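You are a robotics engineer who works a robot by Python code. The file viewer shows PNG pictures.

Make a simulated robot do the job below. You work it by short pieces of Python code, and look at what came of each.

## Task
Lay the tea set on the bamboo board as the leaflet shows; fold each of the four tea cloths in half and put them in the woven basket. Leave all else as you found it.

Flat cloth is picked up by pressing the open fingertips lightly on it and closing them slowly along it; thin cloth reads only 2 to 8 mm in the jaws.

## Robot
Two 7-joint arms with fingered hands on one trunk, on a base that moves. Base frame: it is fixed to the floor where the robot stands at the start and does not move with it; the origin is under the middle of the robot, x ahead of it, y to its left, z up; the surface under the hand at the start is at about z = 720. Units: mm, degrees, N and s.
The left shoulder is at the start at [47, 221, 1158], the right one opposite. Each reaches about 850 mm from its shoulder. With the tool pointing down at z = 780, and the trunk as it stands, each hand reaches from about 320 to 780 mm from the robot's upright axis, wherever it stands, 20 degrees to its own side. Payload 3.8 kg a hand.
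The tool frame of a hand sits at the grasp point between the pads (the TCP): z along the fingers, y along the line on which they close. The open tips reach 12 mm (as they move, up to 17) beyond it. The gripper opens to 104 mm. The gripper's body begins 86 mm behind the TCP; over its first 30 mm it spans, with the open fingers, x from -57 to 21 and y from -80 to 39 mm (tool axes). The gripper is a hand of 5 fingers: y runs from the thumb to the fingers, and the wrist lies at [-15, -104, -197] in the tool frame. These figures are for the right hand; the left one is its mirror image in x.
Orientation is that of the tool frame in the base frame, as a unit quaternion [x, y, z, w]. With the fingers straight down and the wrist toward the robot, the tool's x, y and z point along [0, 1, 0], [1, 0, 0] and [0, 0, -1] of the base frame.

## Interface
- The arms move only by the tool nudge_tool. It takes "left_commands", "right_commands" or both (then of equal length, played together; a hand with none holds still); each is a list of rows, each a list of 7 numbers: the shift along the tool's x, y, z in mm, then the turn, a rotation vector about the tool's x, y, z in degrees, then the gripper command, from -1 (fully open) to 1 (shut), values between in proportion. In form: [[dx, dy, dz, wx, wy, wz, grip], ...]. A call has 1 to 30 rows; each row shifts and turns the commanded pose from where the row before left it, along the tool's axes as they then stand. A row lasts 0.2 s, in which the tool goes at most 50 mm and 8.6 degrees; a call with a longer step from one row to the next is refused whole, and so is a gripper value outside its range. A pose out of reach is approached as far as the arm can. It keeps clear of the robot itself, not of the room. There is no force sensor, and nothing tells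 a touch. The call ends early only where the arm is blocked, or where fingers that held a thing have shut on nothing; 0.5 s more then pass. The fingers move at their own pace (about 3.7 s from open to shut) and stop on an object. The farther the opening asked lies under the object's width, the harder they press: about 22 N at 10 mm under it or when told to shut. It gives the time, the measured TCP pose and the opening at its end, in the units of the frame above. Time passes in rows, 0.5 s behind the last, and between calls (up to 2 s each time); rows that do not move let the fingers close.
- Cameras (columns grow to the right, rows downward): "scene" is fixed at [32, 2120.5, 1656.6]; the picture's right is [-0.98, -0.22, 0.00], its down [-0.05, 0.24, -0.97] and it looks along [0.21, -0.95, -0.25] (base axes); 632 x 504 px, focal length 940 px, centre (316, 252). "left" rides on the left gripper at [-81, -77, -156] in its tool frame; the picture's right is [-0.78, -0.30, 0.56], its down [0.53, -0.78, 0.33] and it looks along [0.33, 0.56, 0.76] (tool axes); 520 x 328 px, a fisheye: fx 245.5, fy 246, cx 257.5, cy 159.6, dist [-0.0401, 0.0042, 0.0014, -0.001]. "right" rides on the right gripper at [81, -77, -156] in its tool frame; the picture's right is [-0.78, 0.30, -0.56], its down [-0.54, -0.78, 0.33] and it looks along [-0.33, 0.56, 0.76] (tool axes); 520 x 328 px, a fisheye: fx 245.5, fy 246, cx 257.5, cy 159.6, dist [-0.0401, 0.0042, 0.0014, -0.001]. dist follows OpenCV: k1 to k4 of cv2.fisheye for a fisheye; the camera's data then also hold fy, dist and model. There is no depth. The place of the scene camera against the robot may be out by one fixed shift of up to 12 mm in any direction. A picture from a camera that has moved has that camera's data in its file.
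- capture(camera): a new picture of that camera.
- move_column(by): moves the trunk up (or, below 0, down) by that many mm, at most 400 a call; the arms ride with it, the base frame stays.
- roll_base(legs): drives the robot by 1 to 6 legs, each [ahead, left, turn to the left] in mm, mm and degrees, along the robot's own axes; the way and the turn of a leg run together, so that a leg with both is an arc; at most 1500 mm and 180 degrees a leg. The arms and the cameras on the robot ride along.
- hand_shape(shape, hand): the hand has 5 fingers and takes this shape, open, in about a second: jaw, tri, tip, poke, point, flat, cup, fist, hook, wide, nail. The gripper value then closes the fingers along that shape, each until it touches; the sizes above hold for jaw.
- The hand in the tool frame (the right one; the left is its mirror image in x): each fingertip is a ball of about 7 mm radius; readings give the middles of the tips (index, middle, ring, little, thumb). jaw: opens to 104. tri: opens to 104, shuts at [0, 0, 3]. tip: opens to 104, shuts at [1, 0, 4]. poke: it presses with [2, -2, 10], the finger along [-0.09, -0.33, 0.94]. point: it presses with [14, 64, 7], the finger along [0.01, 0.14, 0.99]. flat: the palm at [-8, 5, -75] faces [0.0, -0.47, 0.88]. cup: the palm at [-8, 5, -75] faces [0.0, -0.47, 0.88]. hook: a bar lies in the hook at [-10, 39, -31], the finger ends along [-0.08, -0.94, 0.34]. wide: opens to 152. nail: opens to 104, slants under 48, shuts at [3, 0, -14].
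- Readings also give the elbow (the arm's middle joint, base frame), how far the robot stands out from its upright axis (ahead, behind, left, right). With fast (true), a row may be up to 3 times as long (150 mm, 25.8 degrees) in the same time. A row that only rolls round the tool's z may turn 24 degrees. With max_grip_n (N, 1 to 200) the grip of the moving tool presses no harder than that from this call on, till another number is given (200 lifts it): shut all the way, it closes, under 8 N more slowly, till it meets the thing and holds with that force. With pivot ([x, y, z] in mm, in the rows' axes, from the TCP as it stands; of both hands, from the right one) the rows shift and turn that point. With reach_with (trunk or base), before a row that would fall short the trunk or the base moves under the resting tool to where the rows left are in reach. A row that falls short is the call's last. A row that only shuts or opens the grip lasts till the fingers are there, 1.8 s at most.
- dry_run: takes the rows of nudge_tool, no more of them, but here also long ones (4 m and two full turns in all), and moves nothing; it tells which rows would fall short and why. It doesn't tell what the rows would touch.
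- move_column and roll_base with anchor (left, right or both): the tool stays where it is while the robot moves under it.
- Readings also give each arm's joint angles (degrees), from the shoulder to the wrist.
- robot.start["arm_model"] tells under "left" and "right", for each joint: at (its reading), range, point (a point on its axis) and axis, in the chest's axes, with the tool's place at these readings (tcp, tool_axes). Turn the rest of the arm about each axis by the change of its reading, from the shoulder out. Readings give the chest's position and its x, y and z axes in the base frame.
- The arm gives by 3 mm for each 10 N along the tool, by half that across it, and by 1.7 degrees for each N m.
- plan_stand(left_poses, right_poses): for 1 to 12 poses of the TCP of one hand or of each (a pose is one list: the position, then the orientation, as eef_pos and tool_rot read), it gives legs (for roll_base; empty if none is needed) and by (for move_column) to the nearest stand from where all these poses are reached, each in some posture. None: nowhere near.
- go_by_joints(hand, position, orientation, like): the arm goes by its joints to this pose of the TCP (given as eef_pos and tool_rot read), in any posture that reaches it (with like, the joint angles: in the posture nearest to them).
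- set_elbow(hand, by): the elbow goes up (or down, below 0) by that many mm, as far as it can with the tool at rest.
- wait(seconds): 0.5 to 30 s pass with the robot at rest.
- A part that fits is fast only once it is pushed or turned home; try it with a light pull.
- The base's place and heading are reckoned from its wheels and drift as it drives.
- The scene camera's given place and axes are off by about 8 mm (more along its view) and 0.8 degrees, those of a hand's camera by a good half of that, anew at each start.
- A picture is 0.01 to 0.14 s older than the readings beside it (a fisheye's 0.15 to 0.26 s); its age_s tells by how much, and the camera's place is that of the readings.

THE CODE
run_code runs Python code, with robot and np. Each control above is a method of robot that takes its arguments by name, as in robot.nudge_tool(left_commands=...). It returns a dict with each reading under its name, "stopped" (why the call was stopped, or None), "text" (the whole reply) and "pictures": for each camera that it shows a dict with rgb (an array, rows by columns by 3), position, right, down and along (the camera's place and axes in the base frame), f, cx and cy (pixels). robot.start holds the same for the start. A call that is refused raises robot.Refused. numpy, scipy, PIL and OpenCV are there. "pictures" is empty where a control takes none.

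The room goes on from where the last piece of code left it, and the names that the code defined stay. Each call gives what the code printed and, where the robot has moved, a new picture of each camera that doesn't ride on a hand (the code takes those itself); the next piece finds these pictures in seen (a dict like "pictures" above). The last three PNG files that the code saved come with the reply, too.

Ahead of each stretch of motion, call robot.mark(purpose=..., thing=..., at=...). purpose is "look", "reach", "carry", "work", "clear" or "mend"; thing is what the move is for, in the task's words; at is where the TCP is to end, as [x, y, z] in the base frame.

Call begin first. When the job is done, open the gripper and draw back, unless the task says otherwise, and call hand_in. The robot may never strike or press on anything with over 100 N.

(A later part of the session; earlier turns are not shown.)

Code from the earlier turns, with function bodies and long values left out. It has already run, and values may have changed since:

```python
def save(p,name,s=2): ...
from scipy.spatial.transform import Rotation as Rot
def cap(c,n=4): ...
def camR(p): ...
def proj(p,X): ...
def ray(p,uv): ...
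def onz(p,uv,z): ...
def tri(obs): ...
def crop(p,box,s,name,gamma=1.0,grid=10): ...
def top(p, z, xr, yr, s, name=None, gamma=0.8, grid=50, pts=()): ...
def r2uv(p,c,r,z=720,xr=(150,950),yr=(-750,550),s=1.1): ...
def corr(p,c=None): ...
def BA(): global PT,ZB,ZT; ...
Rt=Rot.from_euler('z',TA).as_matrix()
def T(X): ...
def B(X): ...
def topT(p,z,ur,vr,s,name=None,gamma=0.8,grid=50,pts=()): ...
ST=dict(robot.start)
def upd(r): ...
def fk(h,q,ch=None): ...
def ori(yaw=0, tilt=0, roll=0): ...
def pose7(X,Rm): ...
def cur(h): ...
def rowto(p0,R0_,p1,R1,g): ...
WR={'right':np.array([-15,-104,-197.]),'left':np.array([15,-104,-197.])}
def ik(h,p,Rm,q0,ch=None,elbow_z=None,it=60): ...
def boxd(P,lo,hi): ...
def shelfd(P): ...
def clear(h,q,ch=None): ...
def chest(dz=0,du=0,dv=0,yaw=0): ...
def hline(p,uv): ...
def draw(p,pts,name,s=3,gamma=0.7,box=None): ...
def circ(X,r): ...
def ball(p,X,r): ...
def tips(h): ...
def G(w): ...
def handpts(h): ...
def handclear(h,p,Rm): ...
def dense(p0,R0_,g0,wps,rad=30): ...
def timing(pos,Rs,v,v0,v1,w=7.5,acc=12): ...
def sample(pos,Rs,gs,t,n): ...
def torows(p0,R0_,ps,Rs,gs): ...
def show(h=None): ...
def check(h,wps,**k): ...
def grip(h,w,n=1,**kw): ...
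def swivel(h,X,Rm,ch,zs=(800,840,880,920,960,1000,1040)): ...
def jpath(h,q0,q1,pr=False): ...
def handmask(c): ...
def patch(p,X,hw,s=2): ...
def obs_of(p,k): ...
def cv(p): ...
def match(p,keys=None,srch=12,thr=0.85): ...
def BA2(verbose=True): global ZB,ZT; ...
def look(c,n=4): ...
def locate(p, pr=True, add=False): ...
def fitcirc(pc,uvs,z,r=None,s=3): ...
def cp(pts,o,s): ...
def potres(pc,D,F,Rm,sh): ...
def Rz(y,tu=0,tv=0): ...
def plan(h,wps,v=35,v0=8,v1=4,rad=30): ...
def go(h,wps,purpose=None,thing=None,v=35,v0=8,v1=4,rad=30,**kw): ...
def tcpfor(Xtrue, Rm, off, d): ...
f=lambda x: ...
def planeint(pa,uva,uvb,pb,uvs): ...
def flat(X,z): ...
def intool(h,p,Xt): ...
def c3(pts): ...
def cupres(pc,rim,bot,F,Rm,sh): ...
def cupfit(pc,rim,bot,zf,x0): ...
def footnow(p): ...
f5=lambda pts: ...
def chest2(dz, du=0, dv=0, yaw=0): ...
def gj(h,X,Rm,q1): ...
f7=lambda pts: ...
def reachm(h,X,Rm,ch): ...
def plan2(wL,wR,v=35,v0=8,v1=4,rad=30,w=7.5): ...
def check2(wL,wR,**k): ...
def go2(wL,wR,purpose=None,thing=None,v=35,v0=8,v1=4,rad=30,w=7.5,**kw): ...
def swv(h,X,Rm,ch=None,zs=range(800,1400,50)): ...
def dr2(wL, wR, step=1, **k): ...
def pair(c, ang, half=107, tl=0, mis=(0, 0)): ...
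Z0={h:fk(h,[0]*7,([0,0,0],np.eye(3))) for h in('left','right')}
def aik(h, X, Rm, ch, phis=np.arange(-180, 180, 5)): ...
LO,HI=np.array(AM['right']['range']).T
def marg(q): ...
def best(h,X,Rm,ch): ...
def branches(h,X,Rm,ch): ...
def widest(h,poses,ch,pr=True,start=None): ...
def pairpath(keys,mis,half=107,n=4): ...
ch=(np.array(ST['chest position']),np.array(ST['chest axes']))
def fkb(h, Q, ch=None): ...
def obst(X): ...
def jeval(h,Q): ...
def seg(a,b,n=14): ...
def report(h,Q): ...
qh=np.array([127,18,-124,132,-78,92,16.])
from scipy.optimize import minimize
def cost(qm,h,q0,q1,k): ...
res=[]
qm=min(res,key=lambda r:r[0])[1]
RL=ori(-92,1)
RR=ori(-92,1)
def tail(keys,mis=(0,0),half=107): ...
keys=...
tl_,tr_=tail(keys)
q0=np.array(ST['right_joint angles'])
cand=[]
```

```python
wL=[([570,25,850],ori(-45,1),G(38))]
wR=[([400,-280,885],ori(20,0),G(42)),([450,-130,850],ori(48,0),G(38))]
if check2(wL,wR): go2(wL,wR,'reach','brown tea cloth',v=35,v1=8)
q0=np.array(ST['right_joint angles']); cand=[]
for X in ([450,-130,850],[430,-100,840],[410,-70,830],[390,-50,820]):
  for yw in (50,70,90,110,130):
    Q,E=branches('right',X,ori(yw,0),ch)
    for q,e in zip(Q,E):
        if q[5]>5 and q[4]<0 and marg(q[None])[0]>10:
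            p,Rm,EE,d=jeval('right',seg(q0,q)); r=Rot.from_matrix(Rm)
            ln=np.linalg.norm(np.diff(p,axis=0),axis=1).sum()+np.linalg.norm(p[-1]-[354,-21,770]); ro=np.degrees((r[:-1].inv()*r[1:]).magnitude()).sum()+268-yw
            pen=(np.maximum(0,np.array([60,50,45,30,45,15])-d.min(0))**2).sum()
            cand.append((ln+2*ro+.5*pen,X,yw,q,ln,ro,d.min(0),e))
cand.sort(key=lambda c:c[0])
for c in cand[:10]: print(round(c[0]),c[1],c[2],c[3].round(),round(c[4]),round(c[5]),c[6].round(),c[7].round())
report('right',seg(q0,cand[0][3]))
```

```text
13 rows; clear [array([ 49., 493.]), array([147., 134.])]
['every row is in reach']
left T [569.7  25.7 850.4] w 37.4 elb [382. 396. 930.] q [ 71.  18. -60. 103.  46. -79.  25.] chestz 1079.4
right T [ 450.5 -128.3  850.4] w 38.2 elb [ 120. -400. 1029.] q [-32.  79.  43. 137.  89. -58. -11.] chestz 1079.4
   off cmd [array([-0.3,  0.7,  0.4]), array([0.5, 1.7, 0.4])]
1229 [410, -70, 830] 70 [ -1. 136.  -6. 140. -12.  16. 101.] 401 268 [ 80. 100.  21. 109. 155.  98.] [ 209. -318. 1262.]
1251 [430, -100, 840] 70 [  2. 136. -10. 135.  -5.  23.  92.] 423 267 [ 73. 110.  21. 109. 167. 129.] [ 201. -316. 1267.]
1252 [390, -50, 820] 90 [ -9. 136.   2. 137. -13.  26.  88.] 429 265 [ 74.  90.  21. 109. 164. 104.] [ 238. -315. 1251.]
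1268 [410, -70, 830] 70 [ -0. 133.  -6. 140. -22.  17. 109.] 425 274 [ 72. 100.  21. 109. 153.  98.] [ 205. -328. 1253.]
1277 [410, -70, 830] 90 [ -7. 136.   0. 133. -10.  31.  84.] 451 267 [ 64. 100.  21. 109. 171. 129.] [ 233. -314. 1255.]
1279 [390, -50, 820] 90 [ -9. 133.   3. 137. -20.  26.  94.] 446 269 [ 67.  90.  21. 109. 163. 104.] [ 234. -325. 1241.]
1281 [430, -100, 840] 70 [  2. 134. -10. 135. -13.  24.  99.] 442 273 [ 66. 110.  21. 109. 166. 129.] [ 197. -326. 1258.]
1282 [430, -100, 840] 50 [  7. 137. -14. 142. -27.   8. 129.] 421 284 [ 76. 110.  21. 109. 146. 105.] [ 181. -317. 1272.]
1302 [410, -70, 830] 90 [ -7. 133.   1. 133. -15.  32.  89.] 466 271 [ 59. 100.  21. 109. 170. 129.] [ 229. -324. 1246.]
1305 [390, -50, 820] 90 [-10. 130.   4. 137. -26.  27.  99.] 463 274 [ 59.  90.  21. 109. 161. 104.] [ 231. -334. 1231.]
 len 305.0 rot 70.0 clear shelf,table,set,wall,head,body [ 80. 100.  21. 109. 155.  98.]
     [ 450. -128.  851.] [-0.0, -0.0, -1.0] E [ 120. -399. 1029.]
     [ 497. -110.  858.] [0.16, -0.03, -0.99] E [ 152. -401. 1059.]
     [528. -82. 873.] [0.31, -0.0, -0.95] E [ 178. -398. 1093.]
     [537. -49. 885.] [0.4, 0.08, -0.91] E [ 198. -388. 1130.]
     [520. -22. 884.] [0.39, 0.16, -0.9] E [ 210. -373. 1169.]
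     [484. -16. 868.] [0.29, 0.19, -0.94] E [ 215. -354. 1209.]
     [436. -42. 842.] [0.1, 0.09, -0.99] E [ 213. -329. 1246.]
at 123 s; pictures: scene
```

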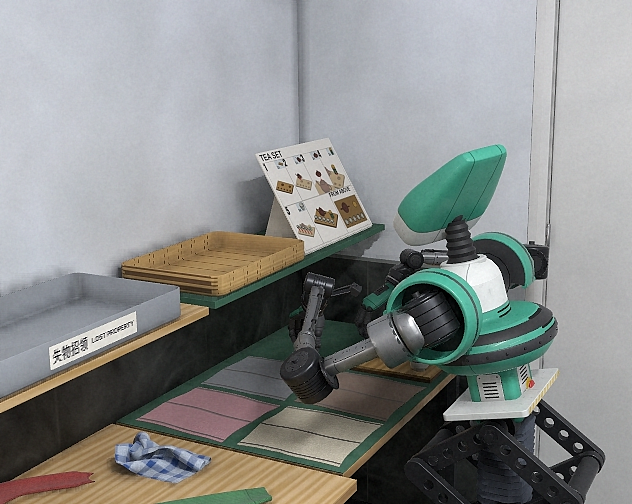

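```python
pL,RL_=cur('left'); HL=handpts('left'); XL=T(pL+HL[:,:3]@RL_.T)
def toleft(Q):
    p,Rm,E,F_,W=fkb('right',Q); H=handpts('right'); X=p[:,None]+np.einsum('nij,kj->nki',Rm,H[:,:3])
    return (np.linalg.norm(X[:,:,None]-XL[None,None],axis=-1)-H[None,:,3,None]-HL[None,None,:,3]).min()
cand=[]
for X in ([450,-130,850],[420,-130,850],[430,-100,840],[400,-100,830],[400,-70,820],[380,-50,810]):
  for yw in (50,70,90,110,130,150):
    Q,E=branches('right',X,ori(yw,0),ch)
    for q,e in zip(Q,E):
        if q[5]>5 and q[4]<10 and q[0]>50 and marg(q[None])[0]>8:
            Qs=seg(q0,q); p,Rm,EE,d=jeval('right',Qs); r=Rot.from_matrix(Rm); dl=toleft(Qs)
            ln=np.linalg.norm(np.diff(p,axis=0),axis=1).sum()+np.linalg.norm(p[-1]-[354,-21,770]); ro=np.degrees((r[:-1].inv()*r[1:]).magnitude()).sum()+268-yw
            pen=(np.maximum(0,np.array([60,50,21,30,45,15])-d.min(0))**2).sum()+max(0,50-dl)**2
            cand.append((ln+2*ro+.5*pen,X,yw,q,ln,ro,d.min(0),e,dl))
cand.sort(key=lambda c:c[0])
for c in cand[:10]: print(round(c[0]),c[1],c[2],c[3].round(),round(c[4]),round(c[5]),c[6].round(),c[7].round(),round(c[8]))
report('right',seg(q0,cand[0][3]))
```

```text
4517 [400, -100, 830] 70 [ 116.   98. -111.  140.  -78.   54.  145.] 644 328 [  8. 100.  21. 108. 134. 105.] [ 119. -404. 1056.] -11
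4627 [380, -50, 810] 150 [ 53.  53. -45. 122. -75. 105.  94.] 800 333 [ -8.  80.  21. 111. 104. 105.] [ 268. -333.  935.] 9
4636 [420, -130, 850] 50 [ 53. 108. -49. 142. -77.  38. 163.] 643 337 [  7. 120.  20. 109. 126. 104.] [ 100. -395. 1136.] -12
4680 [400, -100, 830] 70 [ 56.  99. -54. 140. -72.  46. 143.] 627 325 [  9. 100.  21. 109. 138. 103.] [ 126. -403. 1099.] -15
4688 [420, -130, 850] 150 [ 73.  66. -59. 113. -63. 106.  80.] 886 329 [ -8. 120.  21. 111. 125. 134.] [ 258. -369. 1011.] 9
4762 [380, -50, 810] 150 [ 57.  55. -49. 122. -74. 103.  94.] 798 331 [ -8.  80.  21. 111. 106. 105.] [ 271. -338.  947.] 5
4774 [400, -100, 830] 70 [ 133.  100. -127.  140.  -80.   56.  146.] 640 328 [  4. 100.  21. 108. 134. 106.] [ 116. -403. 1041.] -12
4791 [430, -100, 840] 150 [ 70.  59. -56. 111. -67. 107.  84.] 867 333 [ -8. 110.  21. 111. 129. 134.] [ 280. -350.  989.] 7
4844 [450, -130, 850] 70 [ 51.  94. -43. 129. -67.  55. 138.] 701 335 [ -8. 120.  16. 108. 157. 134.] [ 148. -404. 1080.] 2
4860 [400, -100, 830] 70 [ 95.  98. -91. 140. -76.  51. 145.] 643 328 [  5. 100.  21. 108. 134. 103.] [ 121. -404. 1070.] -14
 len 535.0 rot 130.0 clear shelf,table,set,wall,head,body [  8. 100.  21. 108. 134. 105.]
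     [ 450. -128.  851.] [-0.0, -0.0, -1.0] E [ 120. -399. 1029.]
     [ 533. -104.  890.] [0.33, 0.07, -0.94] E [ 144. -399. 1030.]
     [570. -62. 952.] [0.59, 0.22, -0.78] E [ 160. -399. 1042.]
     [551. -14. 993.] [0.63, 0.43, -0.64] E [ 164. -400. 1057.]
     [499.  13. 982.] [0.49, 0.56, -0.67] E [ 157. -401. 1070.]
     [445.  -2. 926.] [0.28, 0.47, -0.84] E [ 142. -402. 1074.]
     [410. -60. 859.] [0.08, 0.18, -0.98] E [ 126. -402. 1066.]
at 123 s; pictures: none, as the robot has not moved
```

```python
def dev(p):
    a,b=p[0],p[-1]; t=np.clip((p-a)@(b-a)/max((b-a)@(b-a),1),0,1); return np.linalg.norm(p-a-t[:,None]*(b-a),axis=1).max(), min(a[2],b[2])-p[:,2].min()
def cost2(x,q0,q1,k):
    qs=[q0]+list(x.reshape(k,7))+[q1]; Q=np.vstack([seg(a,b,10) for a,b in zip(qs[:-1],qs[1:])])
    p,Rm,E,d=jeval('right',Q); r=Rot.from_matrix(Rm); c=0
    for i in range(k+1):
        a,s=dev(p[10*i:10*i+10]); c+=max(0,a-150)**2+max(0,s-25)**2
    c+=max(0,55-toleft(Q))**2
    return c+np.linalg.norm(np.diff(p,axis=0),axis=1).sum()+2*np.degrees((r[:-1].inv()*r[1:]).magnitude()).sum()+0.3*np.linalg.norm(np.diff(E,axis=0),axis=1).sum()+0.4*(np.maximum(0,np.array([55,50,21,30,45,15])-d)**2).sum()+.5*sum(np.abs(a-b).max() for a,b in zip(qs[:-1],qs[1:]))
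Q,E=branches('right',[354,-21,785],ori(-92,1),ch); qh=Q[np.abs(Q-[125,18,-125,131,-80,92,17]).max(1).argmin()]; print(qh.round())
res=[]
import time; t0_=time.time()
for k,seed in ((1,[-1,130,-6,140,-20,20,100]),(1,[90,90,-90,140,-40,20,100]),(1,[150,60,-140,135,0,20,40]),(2,[-1,130,-6,140,-20,20,100,120,70,-110,120,-60,70,70]),(2,[140,90,-135,138,89,-50,-11,150,50,-135,125,-20,50,40])):
    s=minimize(cost2,seed,args=(q0,qh,k),method='L-BFGS-B',bounds=list(zip(LO+5,HI-3))*k,options=dict(maxiter=60,eps=.2)); res.append((s.fun,s.x,k)); print(round(s.fun),s.x.round(),round(time.time()-t0_))
_,x,k=min(res,key=lambda r:r[0]); qs=[q0]+list(x.reshape(k,7))+[qh]
for a,b in zip(qs[:-1],qs[1:]): report('right',seg(a,b,11)); print(toleft(seg(a,b,11)),dev(fkb('right',seg(a,b,11))[0]))
```

```text
[ 126.   18. -124.  133.  -79.   93.   17.]
3834 [ -6. 131. -17. 140. -20.  22.  97.] 1
5056 [ 84.  91. -92. 135. -40.  19.  99.] 2
5440 [ 126.   61. -141.  128.    9.    6.   43.] 3
4288 [  -0.  127.   -9.  136.  -18.   18.   99.  118.   79. -100.  141.  -57.   72.   79.] 7
6893 [ 135.   90. -137.  140.   94.  -46.  -12.  153.   58. -118.  128.  -14.   54.   38.] 10
 len 335.0 rot 73.0 clear shelf,table,set,wall,head,body [113.  31.  21. 109. 173.  88.]
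     [ 450. -128.  851.] [-0.0, -0.0, -1.0] E [ 120. -399. 1029.]
     [ 503. -104.  846.] [0.19, -0.02, -0.98] E [ 157. -401. 1063.]
     [522. -67. 847.] [0.33, 0.05, -0.94] E [ 187. -395. 1103.]
     [496. -35. 835.] [0.32, 0.17, -0.93] E [ 207. -382. 1147.]
     [429. -38. 804.] [0.12, 0.18, -0.98] E [ 217. -362. 1192.]
     [ 341. -102.  774.] [-0.19, -0.01, -0.98] E [ 218. -335. 1236.]
13.356348157719165 (np.float64(105.06919974387436), np.float64(0.0))
 len 392.0 rot 220.0 clear shelf,table,set,wall,head,body [162.  31.  24. 109.  81.  -7.]
     [ 341. -102.  774.] [-0.19, -0.01, -0.98] E [ 218. -335. 1236.]
     [349. -74. 796.] [0.03, 0.25, -0.97] E [ 144. -391. 1148.]
     [335.  12. 816.] [0.14, 0.54, -0.83] E [ 168. -398. 1040.]
     [293.  83. 825.] [0.01, 0.7, -0.72] E [ 268. -357.  996.]
     [272.  73. 793.] [-0.17, 0.52, -0.83] E [ 369. -279. 1048.]
     [355. -19. 786.] [0.0, -0.02, -1.0] E [ 400. -178. 1164.]
16.189530574050067 (np.float64(138.85577170864377), np.float64(0.0))
at 123 s; pictures: none, as the robot has not moved
```

```python
cand=[]
for X in ([354,-21,785],[350,-60,790],[330,-100,800],[360,-100,790],[330,-60,820],[380,-80,790]):
  for yw in (170,200,230,268):
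    Q,E=branches('right',X,ori(yw,0),ch)
    for q,e in zip(Q,E):
        if q[5]>5 and q[4]<10 and q[0]>50 and marg(q[None])[0]>6:
            Qs=seg(q0,q); p,Rm,EE,d=jeval('right',Qs); r=Rot.from_matrix(Rm); dl=toleft(Qs); dv=dev(p)
            ln=np.linalg.norm(np.diff(p,axis=0),axis=1).sum()+np.linalg.norm(p[-1]-[354,-21,770]); ro=np.degrees((r[:-1].inv()*r[1:]).magnitude()).sum()+268-yw
            pen=(np.maximum(0,np.array([55,45,20,30,45,15])-d.min(0))**2).sum()+max(0,50-dl)**2+max(0,dv[0]-185)**2
            cand.append((ln+2*ro+.5*pen,X,yw,q,ln,ro,d.min(0),e,dl,dv))
cand.sort(key=lambda c:c[0])
for c in cand[:8]: print(round(c[0]),c[1],c[2],c[3].round(),round(c[4]),round(c[5]),c[6].round(),c[7].round(),round(c[8]),np.round(c[9]))
report('right',seg(q0,cand[0][3],15)); report('right',seg(q0,qh,15)); print(toleft(seg(q0,qh)),dev(fkb('right',seg(q0,qh))[0]))
```

```text
6394 [360, -100, 790] 170 [ 59.  62. -56. 124. -75. 109.  73.] 853 318 [ -8.  60.  21. 111. 105.  80.] [ 256. -356.  968.] 0 [243.   0.]
6662 [380, -80, 790] 170 [ 68.  58. -65. 119. -73. 107.  73.] 842 320 [ -8.  60.  21. 111. 117.  98.] [ 283. -343.  975.] 1 [248.   0.]
6689 [360, -100, 790] 170 [ 64.  63. -62. 124. -74. 106.  72.] 852 316 [ -8.  60.  21. 111. 107.  80.] [ 259. -360.  981.] -4 [244.   0.]
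6702 [380, -80, 790] 170 [ 73.  59. -71. 119. -72. 104.  73.] 843 319 [ -5.  60.  21. 111. 119.  98.] [ 286. -346.  988.] -2 [250.   0.]
6833 [380, -80, 790] 170 [ 78.  59. -76. 119. -70. 102.  72.] 845 317 [ -4.  60.  21. 111. 121.  98.] [ 290. -348. 1000.] -3 [251.   0.]
6854 [360, -100, 790] 170 [ 70.  64. -68. 124. -72. 104.  71.] 852 315 [ -6.  60.  21. 111. 110.  80.] [ 262. -362.  994.] -8 [246.   0.]
6895 [330, -100, 800] 170 [ 54.  65. -52. 131. -74. 108.  76.] 865 316 [ -8.  70.  21. 111.  81.  50.] [ 238. -366.  971.] 0 [251.   0.]
6929 [360, -100, 790] 170 [ 76.  65. -75. 124. -71. 102.  70.] 853 313 [ -2.  60.  21. 111. 112.  81.] [ 265. -364. 1007.] -12 [247.   0.]
 len 773.0 rot 220.0 clear shelf,table,set,wall,head,body [  0.  60.  21. 111. 108.  80.]
     [ 450. -128.  851.] [-0.0, -0.0, -1.0] E [ 120. -399. 1029.]
     [ 551. -126.  900.] [0.45, 0.09, -0.89] E [ 123. -396. 1010.]
     [593. -95. 977.] [0.77, 0.24, -0.59] E [ 133. -391.  992.]
     [ 566.  -33. 1033.] [0.81, 0.51, -0.28] E [ 150. -386.  975.]
     [ 489.   33. 1027.] [0.59, 0.79, -0.18] E [ 172. -379.  964.]
     [402.  58. 954.] [0.23, 0.89, -0.4] E [ 198. -371.  958.]
     [352.  11. 852.] [-0.01, 0.61, -0.79] E [ 227. -363.  960.]
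     [361. -98. 791.] [0.0, -0.0, -1.0] E [ 256. -355.  970.]
 len 1240.0 rot 297.0 clear shelf,table,set,wall,head,body [ -8.  50.  21. 111.  -3. -13.]
     [ 450. -128.  851.] [-0.0, -0.0, -1.0] E [ 120. -399. 1029.]
     [ 547. -109.  896.] [0.49, 0.1, -0.87] E [ 122. -387.  977.]
     [587. -33. 989.] [0.83, 0.28, -0.49] E [ 160. -365.  929.]
     [ 532.   88. 1090.] [0.82, 0.58, 0.01] E [ 226. -334.  907.]
     [ 380.  201. 1120.] [0.37, 0.88, 0.3] E [ 303. -296.  924.]
     [ 223.  233. 1017.] [-0.26, 0.96, 0.06] E [ 368. -256.  980.]
     [204. 145. 845.] [-0.48, 0.63, -0.61] E [ 404. -216. 1065.]
     [355. -19. 786.] [0.0, -0.02, -1.0] E [ 400. -178. 1164.]
1.4942502304758207 (np.float64(399.7467547417195), np.float64(0.0))
at 123 s; pictures: none, as the robot has not moved
```

```python
Rh=Rt.T@ori(-92,1)
def cost3(q):
    Q=seg(q0,q,12); p,Rm,E,d=jeval('right',Q); r=Rot.from_matrix(Rm); a,s=dev(p)
    c=max(0,a-130)**2+max(0,s-20)**2+max(0,55-toleft(Q))**2+0.5*(np.maximum(0,np.array([60,70,25,30,45,25])-d)**2).sum()/3
    rem=np.degrees(Rot.from_matrix(Rm[-1].T@Rh).magnitude())
    return c+np.linalg.norm(np.diff(p,axis=0),axis=1).sum()+np.linalg.norm(p[-1]-[354,-21,785])+2*(np.degrees((r[:-1].inv()*r[1:]).magnitude()).sum()+rem)+max(0,rem-150)**2
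bnd=[(60,160),(20,88),(-140,-50),(90,140),(-100,-20),(14,90),(-20,150)]
res=[]
for seed in ([120,80,-120,135,-40,15,80],[80,80,-80,138,-60,20,120],[140,60,-135,130,-25,15,50],[100,85,-100,125,-30,30,60]):
    s=minimize(cost3,seed,method='Powell',bounds=bnd,options=dict(maxfev=3000,xtol=.3,ftol=1e-4)); res.append((s.fun,s.x)); print(round(s.fun),s.x.round())
qB=min(res,key=lambda r:r[0])[1]; Qs=seg(q0,qB,13); report('right',Qs); print(toleft(Qs),dev(fkb('right',Qs)[0]))
```

```text
1208 [  93.   68. -102.   91.  -24.   22.  149.]
3254 [110.  85. -66. 126. -48.  58.  21.]
5142 [  97.   72. -106.  114.  -44.   16.   55.]
2579 [142.  88. -83. 136. -67.  69.  18.]
 len 337.0 rot 105.0 clear shelf,table,set,wall,head,body [ 82.  54.  11. 111. 175. 134.]
     [ 450. -128.  851.] [-0.0, -0.0, -1.0] E [ 120. -399. 1029.]
     [ 538. -150.  848.] [0.15, 0.16, -0.98] E [ 133. -396. 1008.]
     [ 610. -159.  854.] [0.34, 0.32, -0.89] E [ 155. -391.  993.]
     [ 658. -145.  864.] [0.47, 0.47, -0.75] E [ 183. -385.  986.]
     [ 680. -115.  866.] [0.45, 0.63, -0.64] E [ 214. -379.  992.]
     [676. -92. 846.] [0.28, 0.73, -0.63] E [ 241. -374. 1010.]
     [ 656. -113.  804.] [0.03, 0.7, -0.71] E [ 261. -370. 1040.]
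58.44220061636693 (np.float64(67.01712397284778), np.float64(0.0))
at 123 s; pictures: none, as the robot has not moved
```

```python
def orr(yaw,tilt=0,lean=0):
    # lean: about the closing axis; >0 puts the wrist toward tool +x
    return ori(yaw,tilt)@Rot.from_euler('y',-lean,degrees=True).as_matrix()
def nat(h,X,Rm,ch):
    q,E,D=aik(h,X,Rm,ch,np.arange(-180,180,2))
    if not len(q): return -99,D,None
    q=q.copy(); q[:,6]=np.where(q[:,6]<-90,q[:,6]+360,q[:,6]); mg=marg(q); i=mg.argmax(); return round(mg[i]),round(D),q[i].round()
print(T(orr(-92,0,15)@WR['right']))
for st in [(-80,56,115,-15.2),(-80,56,190,-15.2),(-80,20,190,-15.2),(-40,56,190,-15.2),(-80,56,190,-25),(-80,30,220,-30),(-40,56,230,-30),(-80,0,180,-30)]:
    c=chest2(*st); print(st,'far',nat('left',[568,-30,729],ori(-92),c)[:2],'basket',nat('right',[795,60,1075],ori(0,15),c)[:2],nat('left',[795,270,1075],ori(0,15),c)[:2])
    for yw in (-92,-75,-60):
        print('    ',yw,[ (nat('right',[358,-21,729],orr(yw,0,ln),c)[0],nat('right',[380,-10,850],orr(yw,0,ln),c)[0]) for ln in (-15,0,15)])
```

```text
[ 40.1 102.7 194.2]
(-80, 56, 115, -15.2) far (31, 544) basket (41, 559) (49, 541)
     -92 [(9, -3), (0, 3), (2, 11)]
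     -75 [(17, -99), (7, 5), (4, 16)]
     -60 [(-99, -99), (13, 8), (8, 20)]
(-80, 56, 190, -15.2) far (15, 584) basket (49, 544) (45, 553)
     -92 [(13, -99), (4, 0), (0, 9)]
     -75 [(-99, -99), (11, -99), (8, 16)]
     -60 [(-99, -99), (-99, -99), (14, 17)]
(-80, 20, 190, -15.2) far (6, 613) basket (44, 578) (37, 587)
     -92 [(12, 0), (3, 2), (4, 12)]
     -75 [(-99, -99), (9, 8), (13, 17)]
     -60 [(-99, -99), (15, -99), (16, 17)]
(-40, 56, 190, -15.2) far (9, 608) basket (52, 546) (44, 555)
     -92 [(16, 4), (7, -4), (3, 8)]
     -75 [(26, -99), (14, 3), (10, 14)]
     -60 [(-99, -99), (21, -99), (16, 17)]
(-80, 56, 190, -25) far (33, 547) basket (33, 582) (44, 516)
     -92 [(13, 0), (4, 7), (5, 15)]
     -75 [(21, -99), (10, 10), (12, 21)]
     -60 [(-99, -99), (16, 18), (18, 22)]
(-80, 30, 220, -30) far (32, 565) basket (11, 623) (45, 528)
     -92 [(13, 0), (4, 10), (13, 19)]
     -75 [(21, 8), (12, 17), (19, 21)]
     -60 [(27, -99), (20, 23), (19, 21)]
(-40, 56, 230, -30) far (28, 577) basket (27, 599) (47, 508)
     -92 [(19, 5), (9, 5), (13, 18)]
     -75 [(27, 11), (16, 15), (19, 20)]
     -60 [(35, -99), (22, 22), (18, 20)]
(-80, 0, 180, -30) far (37, 566) basket (-99, np.float64(656.160620559206)) (48, 548)
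     -92 [(10, 1), (3, 12), (15, 19)]
     -75 [(17, 7), (12, 18), (21, 21)]
     -60 [(24, 18), (20, 26), (21, 23)]
at 123 s; pictures: none, as the robot has not moved
```

```python
def pair2(c,ang,half,tl,mis,ln=(0,0)):
    d=np.array([-np.sin(np.radians(ang)),np.cos(np.radians(ang)),0])*half
    return (np.array(c)+d,orr(ang+mis[0],tl,ln[0])),(np.array(c)-d,orr(ang+mis[1],tl,ln[1]))
keys=[([463,-25,729],-92,1),([474,-12,850],-92,0),([496,40,870],-60,0),([520,90,900],-30,0),([545,135,960],0,0),([545,150,1130],0,10),([560,160,1240],0,30),([865,160,1225],0,40),([795,160,1075],0,15)]
for yn,ln in ((-92,0),(-80,0),(-80,10),(-72,0),(-72,10),(-65,5)):
    ps=[pair2(c,a,105,tl,(0,yn+92),(0,ln)) for c,a,tl in keys]
    wR=[([490,-130,835],ori(10,0)),([470,-100,810],orr(-30,0,ln/2)),([400,-50,780],orr(yn*.8,0,ln)),([358,-21,760],orr(yn,1,ln))]+[p[1] for p in ps]
    wL=[([570,20,830],ori(-60,1)),([570,10,810],ori(-75,1)),([570,-10,785],ori(-88,1)),([568,-29,760],ori(-92,1))]+[p[0] for p in ps]
    print(yn,ln); dr2(wL,wR)
```

```text
-92 0
['right hand would fall short: row 2, 3, 4, 5, 6, 7, 12, 13 (row 2: joint 4 at its end (1 is at the shoulder); short by 23.0 mm and 20.0 degrees; another posture of the arm reaches the last pose; with reach_with the robot looks for a place from which the rows are in reach)']
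-80 0
['right hand would fall short: row 2, 4, 5, 6, 7, 12, 13 (row 2: joint 4 at its end (1 is at the shoulder); short by 23.0 mm and 20.0 degrees; another posture of the arm reaches the last pose; with reach_with the robot looks for a place from which the rows are in reach)']
-80 10
['right hand would fall short: row 4, 5, 6 (row 4: joint 6, 7 at its end (1 is at the shoulder); short by 18.0 mm and 5.0 degrees; another posture of the arm reaches the last pose; with reach_with the robot looks for a place from which the rows are in reach)']
-72 0
['right hand would fall short: row 2, 4, 5, 6, 7, 8, 12, 13 (row 2: joint 4 at its end (1 is at the shoulder); short by 23.0 mm and 20.0 degrees; another posture of the arm reaches the last pose; with reach_with the robot looks for a place from which the rows are in reach)']
-72 10
['right hand would fall short: row 4, 6 (row 4: joint 6, 7 at its end (1 is at the shoulder); short by 5.0 mm and 1.0 degrees; another posture of the arm reaches the last pose; with reach_with the robot looks for a place from which the rows are in reach)']
-65 5
['right hand would fall short: row 7, 8 (row 7: joint 4 at its end (1 is at the shoulder); short by 4.0 mm and 4.0 degrees; another posture of the arm reaches the last pose; with reach_with the robot looks for a place from which the rows are in reach)']
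at 123 s; pictures: scene
```

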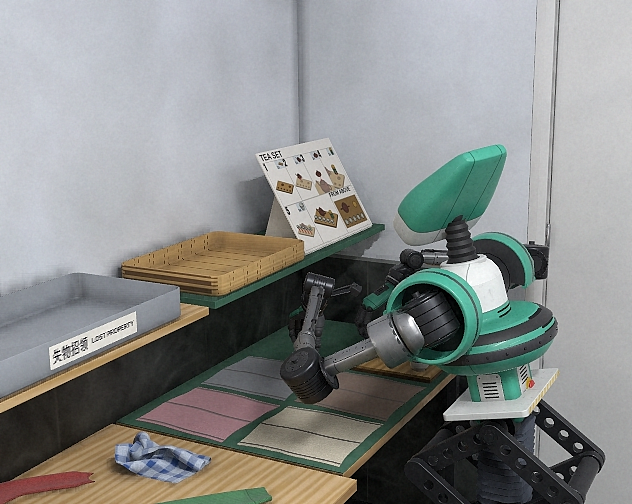

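```python
out=[]
for dz in (-80,-40):
 for hd in (-15.2,-22,-28,-34):
  for ub in (20,40,56,75):
   for vb in (115,160,200,240):
    c=chest2(dz,ub,vb,hd)
    far=nat('left',[568,-30,729],ori(-92),c); b1=nat('right',[800,60,1075],ori(10,15),c); b2=nat('right',[875,60,1190],ori(10,40),c); b3=nat('right',[760,60,1075],ori(10,0),c); bk=nat('right',[645,-25,729],ori(-78),c)
    if max(far[1],b1[1],b2[1],b3[1],bk[1])>603: continue
    for ln in (0,8):
        m=[nat('right',X,orr(-78,0,ln),c) for X in ([358,-21,729],[360,-18,780],[375,-5,850])]
        out.append((min(x[0] for x in m),dz,hd,ub,vb,ln,[x[:2] for x in m],far[:2],b1[1],b2[1],b3[1],bk[:2]))
out.sort(key=lambda o:-o[0])
for o in out[:14]: print(o)
print([o for o in out if o[1]==-80][:4])
```

```text
(10, -40, -22, 75, 240, 8, [(12, 312), (10, 287), (12, 278)], (13, 599), 557, 586, 572, (30, 537))
(9, -80, -22, 75, 240, 8, [(9, 276), (9, 256), (14, 258)], (18, 575), 555, 587, 573, (28, 509))
(7, -40, -22, 75, 240, 0, [(16, 290), (11, 263), (7, 252)], (13, 599), 557, 586, 572, (30, 537))
(6, -40, -22, 75, 160, 0, [(12, 318), (8, 294), (6, 288)], (32, 552), 564, 591, 580, (28, 551))
(6, -40, -22, 75, 200, 8, [(10, 323), (6, 299), (8, 293)], (23, 574), 559, 588, 575, (29, 543))
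(5, -80, -15.2, 40, 200, 8, [(6, 293), (5, 275), (11, 279)], (9, 603), 565, 595, 583, (27, 522))
(5, -40, -15.2, 75, 115, 0, [(9, 322), (5, 298), (5, 292)], (29, 554), 546, 573, 563, (27, 539))
(5, -40, -22, 75, 115, 0, [(10, 341), (5, 319), (6, 315)], (40, 529), 572, 599, 589, (26, 565))
(4, -80, -22, 75, 160, 0, [(9, 285), (4, 266), (5, 270)], (35, 526), 562, 592, 581, (26, 525))
(4, -80, -22, 75, 160, 8, [(4, 307), (5, 290), (12, 295)], (35, 526), 562, 592, 581, (26, 525))
(4, -40, -15.2, 56, 115, 0, [(8, 333), (4, 310), (6, 306)], (27, 569), 564, 590, 580, (27, 556))
(4, -40, -15.2, 75, 200, 8, [(9, 302), (5, 276), (4, 268)], (10, 599), 533, 562, 549, (28, 517))
(4, -40, -22, 75, 115, 8, [(5, 361), (4, 341), (12, 339)], (40, 529), 572, 599, 589, (26, 565))
(3, -80, -15.2, 56, 160, 0, [(8, 276), (3, 256), (4, 260)], (22, 567), 554, 584, 572, (26, 516))
[(9, -80, -22, 75, 240, 8, [(9, 276), (9, 256), (14, 258)], (18, 575), 555, 587, 573, (28, 509)), (5, -80, -15.2, 40, 200, 8, [(6, 293), (5, 275), (11, 279)], (9, 603), 565, 595, 583, (27, 522)), (4, -80, -22, 75, 160, 0, [(9, 285), (4, 266), (5, 270)], (35, 526), 562, 592, 581, (26, 525)), (4, -80, -22, 75, 160, 8, [(4, 307), (5, 290), (12, 295)], (35, 526), 562, 592, 581, (26, 525))]
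at 123 s; pictures: none, as the robot has not moved
```

```python
keys=[([465,-25,729],-92,1),([468,-20,790],-92,0),([476,-5,850],-90,0),([505,55,865],-60,0),([530,105,895],-30,0),([548,140,960],0,0),([548,150,1130],0,10),([560,160,1240],0,30),([865,160,1225],0,40),([795,160,1075],0,15)]
for yn,ln in ((-75,5),(-72,3),(-70,5),(-68,0),(-68,5),(-70,10)):
    ps=[pair2(c,a,103,tl,(0,yn+92),(0,ln)) for c,a,tl in keys]
    wR=[([500,-130,830],ori(10,0)),([490,-90,800],orr(-30,0,ln/2)),([415,-45,770],orr(yn*.8,0,ln)),([366,-21,750],orr(yn,1,ln))]+[p[1] for p in ps]
    wL=[([575,25,830],ori(-60,1)),([580,20,810],ori(-75,1)),([575,-10,780],ori(-88,1)),([568,-29,750],ori(-92,1))]+[p[0] for p in ps]
    print(yn,ln); dr2(wL,wR)
```

```text
-75 5
['right hand would fall short: row 4, 5, 6, 7 (row 4: joint 6, 7 at its end (1 is at the shoulder); short by 15.0 mm and 4.0 degrees; another posture of the arm reaches the last pose; with reach_with the robot looks for a place from which the rows are in reach)']
-72 3
['right hand would fall short: row 4, 5, 6, 7 (row 4: joint 6, 7 at its end (1 is at the shoulder); short by 14.0 mm and 3.0 degrees; another posture of the arm reaches the last pose; with reach_with the robot looks for a place from which the rows are in reach)']
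-70 5
['right hand would fall short: row 4, 5, 6, 7 (row 4: joint 6, 7 at its end (1 is at the shoulder); short by 7.0 mm and 2.0 degrees; another posture of the arm reaches the last pose; with reach_with the robot looks for a place from which the rows are in reach)']
-68 0
['right hand would fall short: row 4, 5, 6, 7 (row 4: joint 6, 7 at its end (1 is at the shoulder); short by 11.0 mm and 3.0 degrees; another posture of the arm reaches the last pose; with reach_with the robot looks for a place from which the rows are in reach)']
-68 5
['right hand would fall short: row 5, 6 (row 5: joint 6, 7 at its end (1 is at the shoulder); short by 22.0 mm and 1.0 degrees; another posture of the arm reaches the last pose; with reach_with the robot looks for a place from which the rows are in reach)']
-70 10
['every row is in reach']
at 123 s; pictures: scene
```

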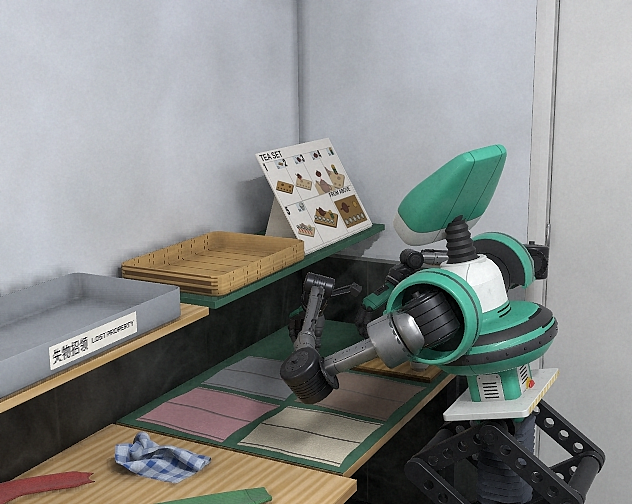

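```python
show()
```

```text
left T [569.7  25.7 850.4] w 37.4 elb [382. 396. 930.] q [ 71.  18. -60. 103.  46. -79.  25.] chestz 1079.4
right T [ 450.5 -128.3  850.4] w 38.2 elb [ 120. -400. 1029.] q [-32.  79.  43. 137.  89. -58. -11.] chestz 1079.4
at 123 s; pictures: none, as the robot has not moved
```

```python
ps=look('scene'); pl=look('left'); pr_=look('right')
crop(ps,(0,0,632,504),2,'s.png',0.8,50)
crop(pl,(0,0,520,328),2,'l.png',0.8,50)
crop(pr_,(0,0,520,328),2,'r.png',0.8,50)
print(ST['left_fingertips'],ST['right_fingertips'])
```

```text
[[-5.5, 25.2, 4.3], [10.4, 25.8, 3.6], [26.8, 26.8, -0.2], [42.6, 28.9, -11.4], [-0.5, -27.2, 2.6]] [[5.1, 25.7, 4.4], [-10.9, 26.1, 3.9], [-27.5, 26.5, 1.0], [-42.7, 28.8, -12.4], [0.5, -26.2, 3.7]]
at 123 s; pictures: s.png, l.png, r.png
```

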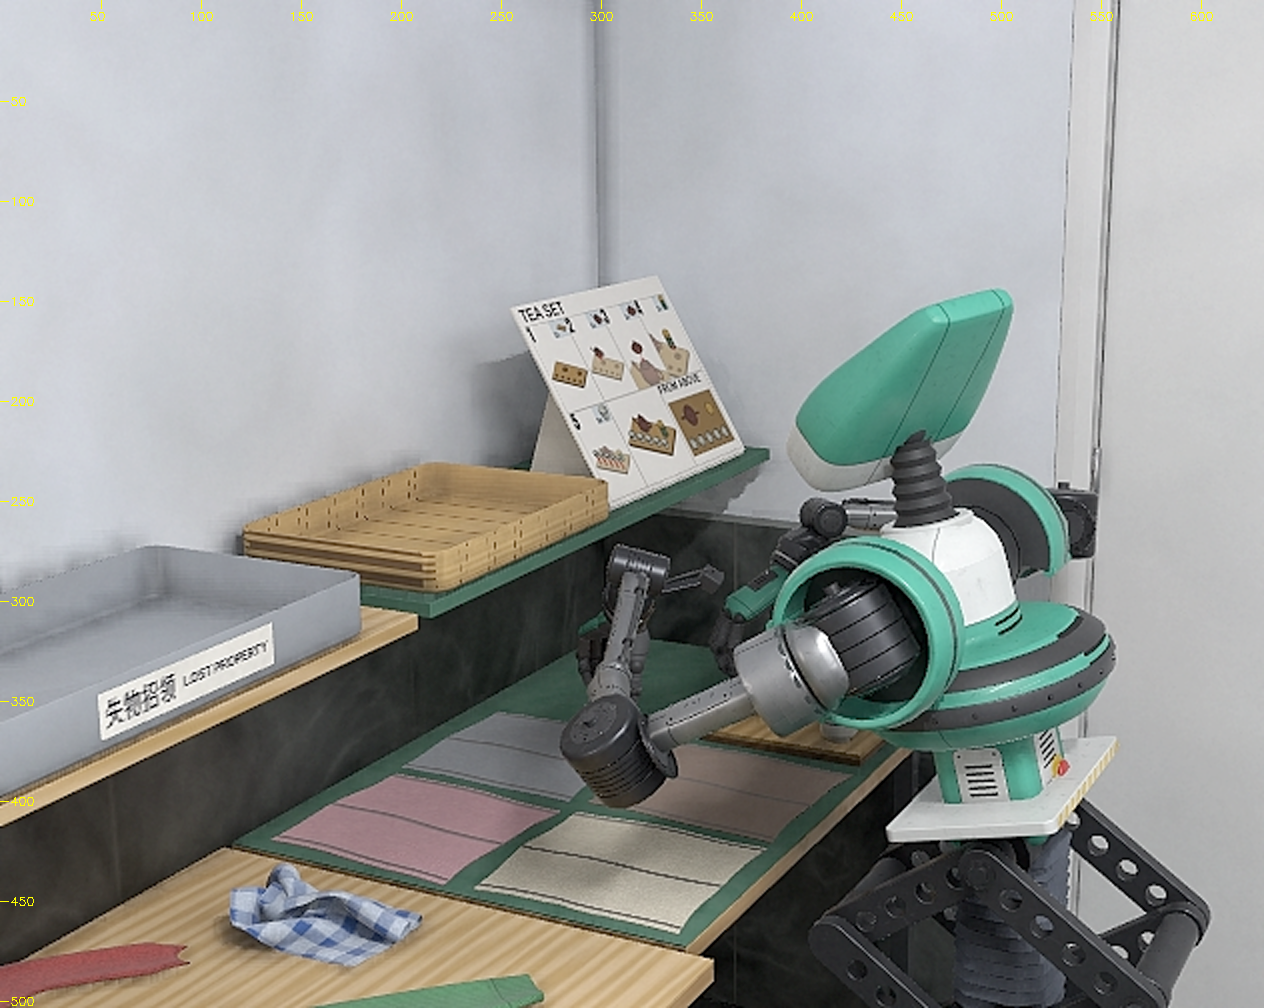

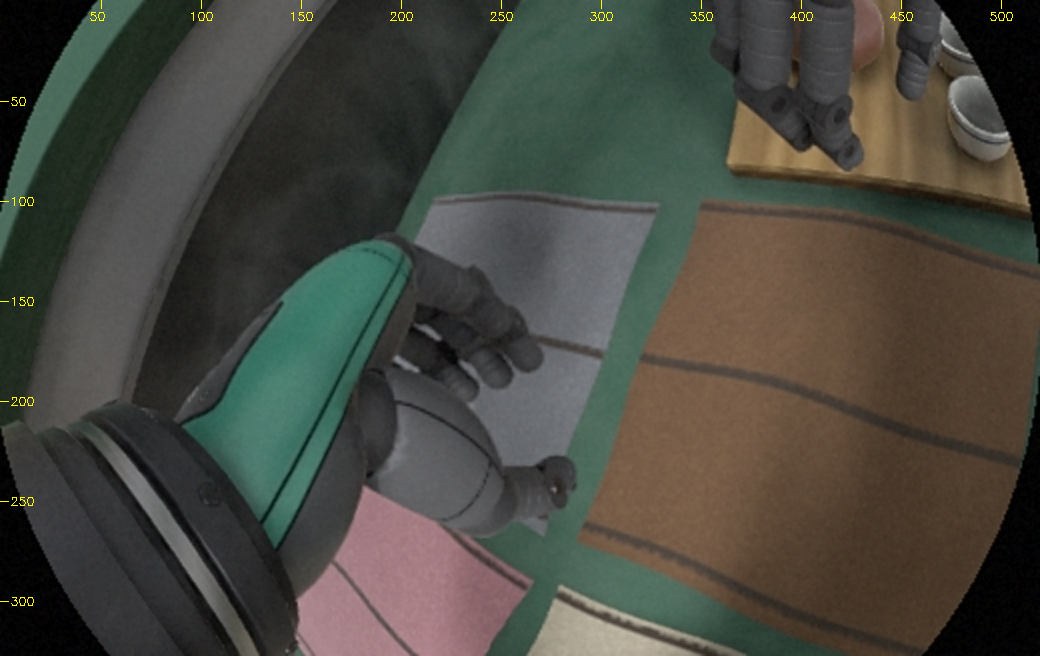

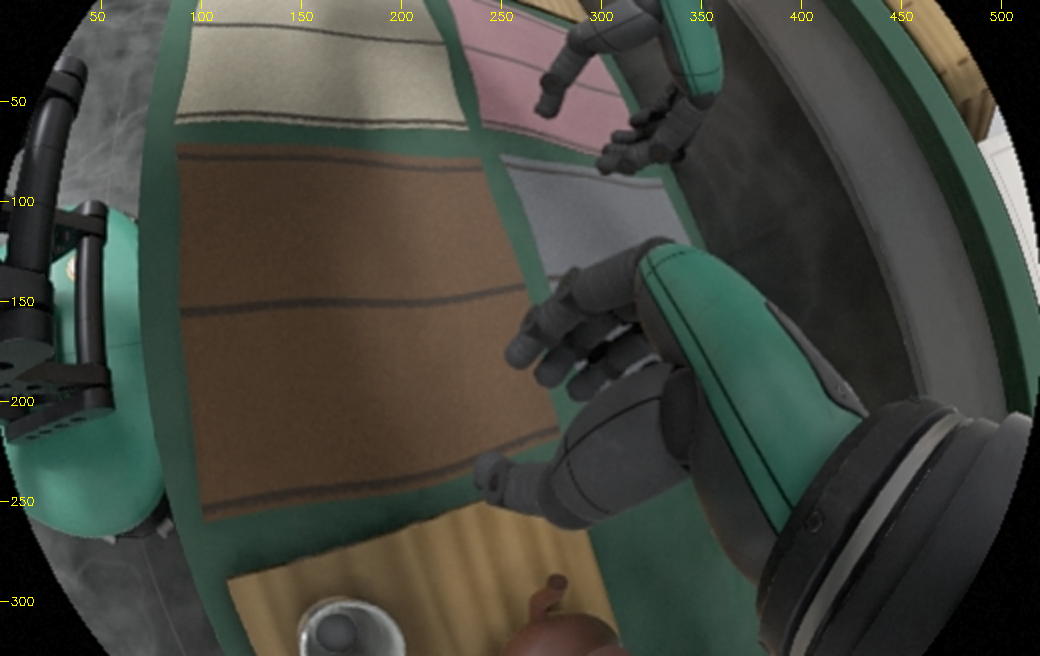

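```python
g=G(38)
wR=[([500,-130,830],ori(10,0),g),([490,-90,800],orr(-30,0,5),g),([415,-45,770],orr(-56,0,10),g),([366,-21,750],orr(-70,1,10),g)]
wL=[([575,25,830],ori(-60,1),g),([580,20,810],ori(-75,1),g),([575,-10,780],ori(-88,1),g),([568,-29,750],ori(-92,1),g)]
print(check2(wL,wR))
keys=[([465,-25,729],-92,1),([468,-20,790],-92,0),([476,-5,850],-90,0),([505,55,865],-60,0),([530,105,895],-30,0),([548,140,960],0,0),([548,150,1130],0,10),([560,160,1240],0,30),([865,160,1225],0,40),([795,160,1075],0,15)]
pp=[pair2(c,a,103,tl,(0,22),(0,10)) for c,a,tl in keys]
dr2(wL+[p[0] for p in pp],wR+[p[1] for p in pp])
for h,Rm in(('right',orr(-70,1,10)),('left',ori(-92,1))):
    print(h,(T(np.array(ST[h+'_fingertips'])@Rm.T)).round(1))
```

```text
19 rows; clear [array([ 14., 485.]), array([141., 315.])]
['every row is in reach']
True
['every row is in reach']
right [[ 12.8 -22.8  -4.8]
 [ -1.8 -28.5  -1.5]
 [-16.6 -34.2   4.3]
 [-27.8 -40.4  20.1]
 [ -9.1  24.5  -4.2]]
left [[ -6.4 -25.1  -3.9]
 [  9.5 -26.2  -3.1]
 [ 25.8 -27.7   0.7]
 [ 41.6 -30.2  11.9]
 [  0.4  27.2  -3.1]]
at 123 s; pictures: scene
```

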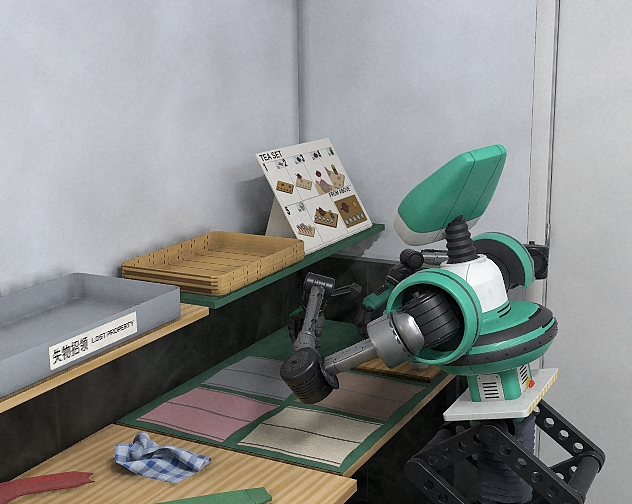

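```python
go2(wL,wR,'reach','brown tea cloth',max_grip_n=20)
pl=look('left'); pr_=look('right')
for p in(pl,pr_): p['sd']=(4,0.5); locate(p)
crop(pl,(0,0,520,328),2,'l.png',0.8,50)
crop(pr_,(0,0,520,328),2,'r.png',0.8,50)
print(T(tips('left')),T(tips('right')))
```

```text
left T [567.8 -28.1 750.6] w 37.4 elb [384. 338. 916.] q [ 70.   6. -63.  73.  74. -68. -39.] chestz 1077.6
right T [366.4 -19.  750.6] w 38.2 elb [ 404. -219. 1049.] q [ 102.   27. -113.  130.   79. -112.  172.] chestz 1077.6
   off cmd [array([-0.2,  0.9,  0.6]), array([0.4, 2. , 0.6])]
left 1 marks; d [ 1.2 -0.1  0.8] [-0.12, -0.0, 0.18] rms 0.13
no landmarks
[[561.5 -53.2 746.9]
 [577.4 -54.3 747.6]
 [593.7 -55.8 751.4]
 [609.4 -58.2 762.6]
 [568.2  -1.  747.4]] [[379.2 -41.8 745.9]
 [364.6 -47.5 749.1]
 [349.8 -53.2 754.9]
 [338.6 -59.4 770.7]
 [357.3   5.5 746.4]]
at 128 s; pictures: scene, l.png, r.png
```

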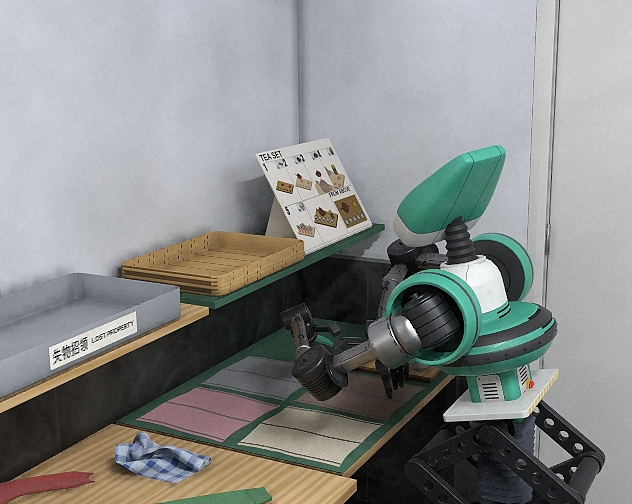

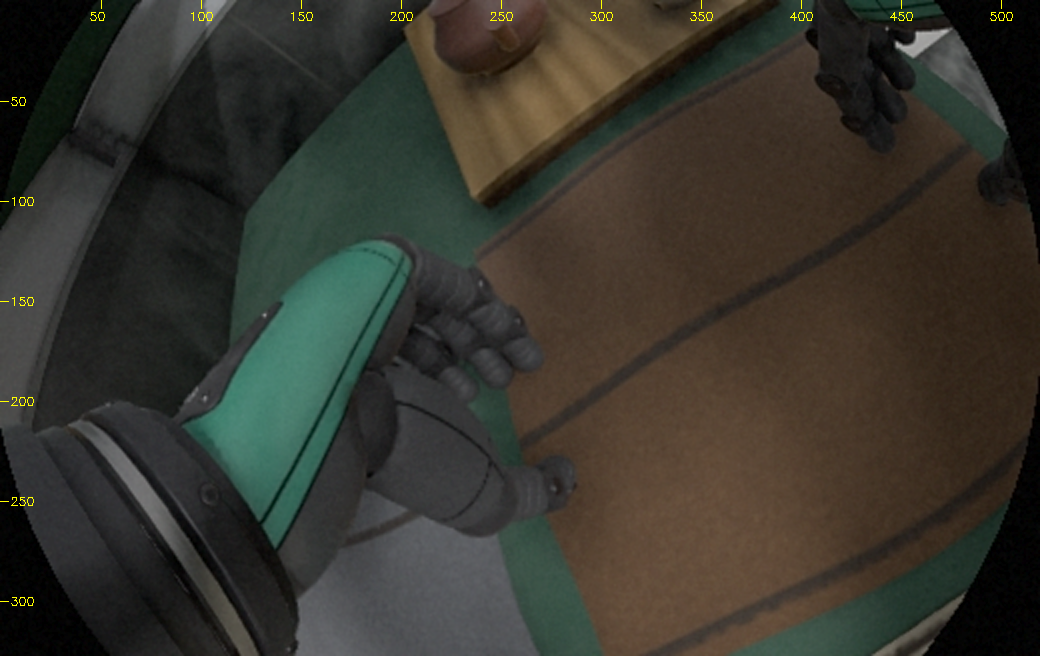

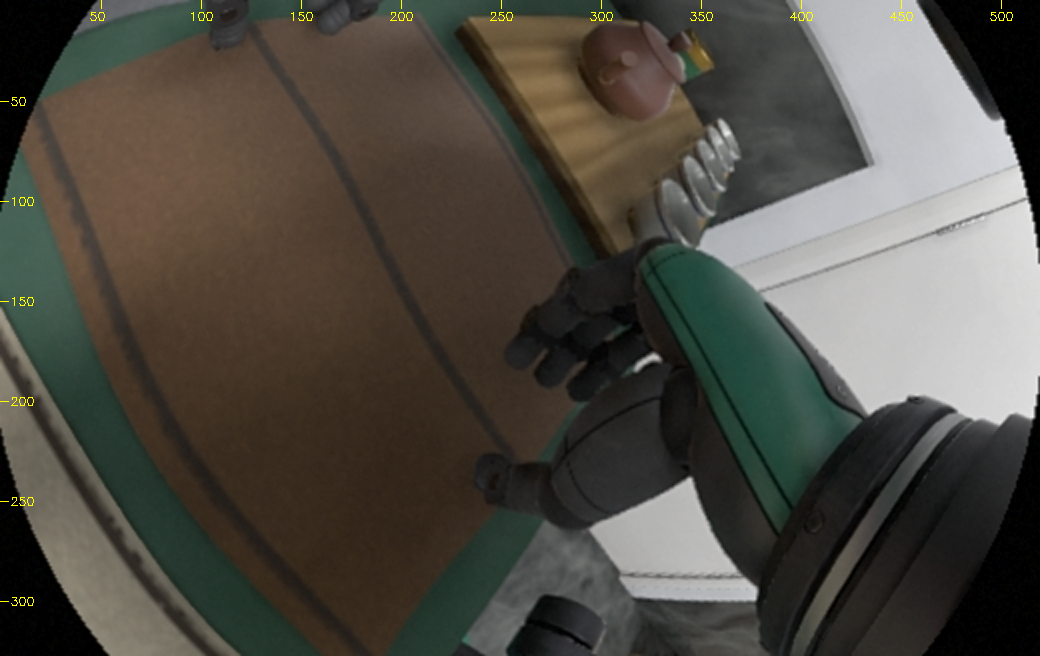

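```python
pts=[tuple(T(cur(h)[0])[:2]) for h in('left','right')]
topT(cv(pl),ZT+1,(300,640),(-190,130),3,'l.png',0.6)
topT(cv(pr_),ZT+1,(300,640),(-190,130),3,'r.png',0.6)
print([j['range'] for j in robot.start['arm_model']['right']['joints']] if 'joints' in robot.start['arm_model']['right'] else robot.start['arm_model']['right'].keys())
dr2([p[0] for p in pp],[p[1] for p in pp])
```

```text
dict_keys(['at', 'range', 'point', 'axis', 'slides', 'tcp', 'tool_axes'])
['every row is in reach']
at 128 s; pictures: scene, l.png, r.png
```

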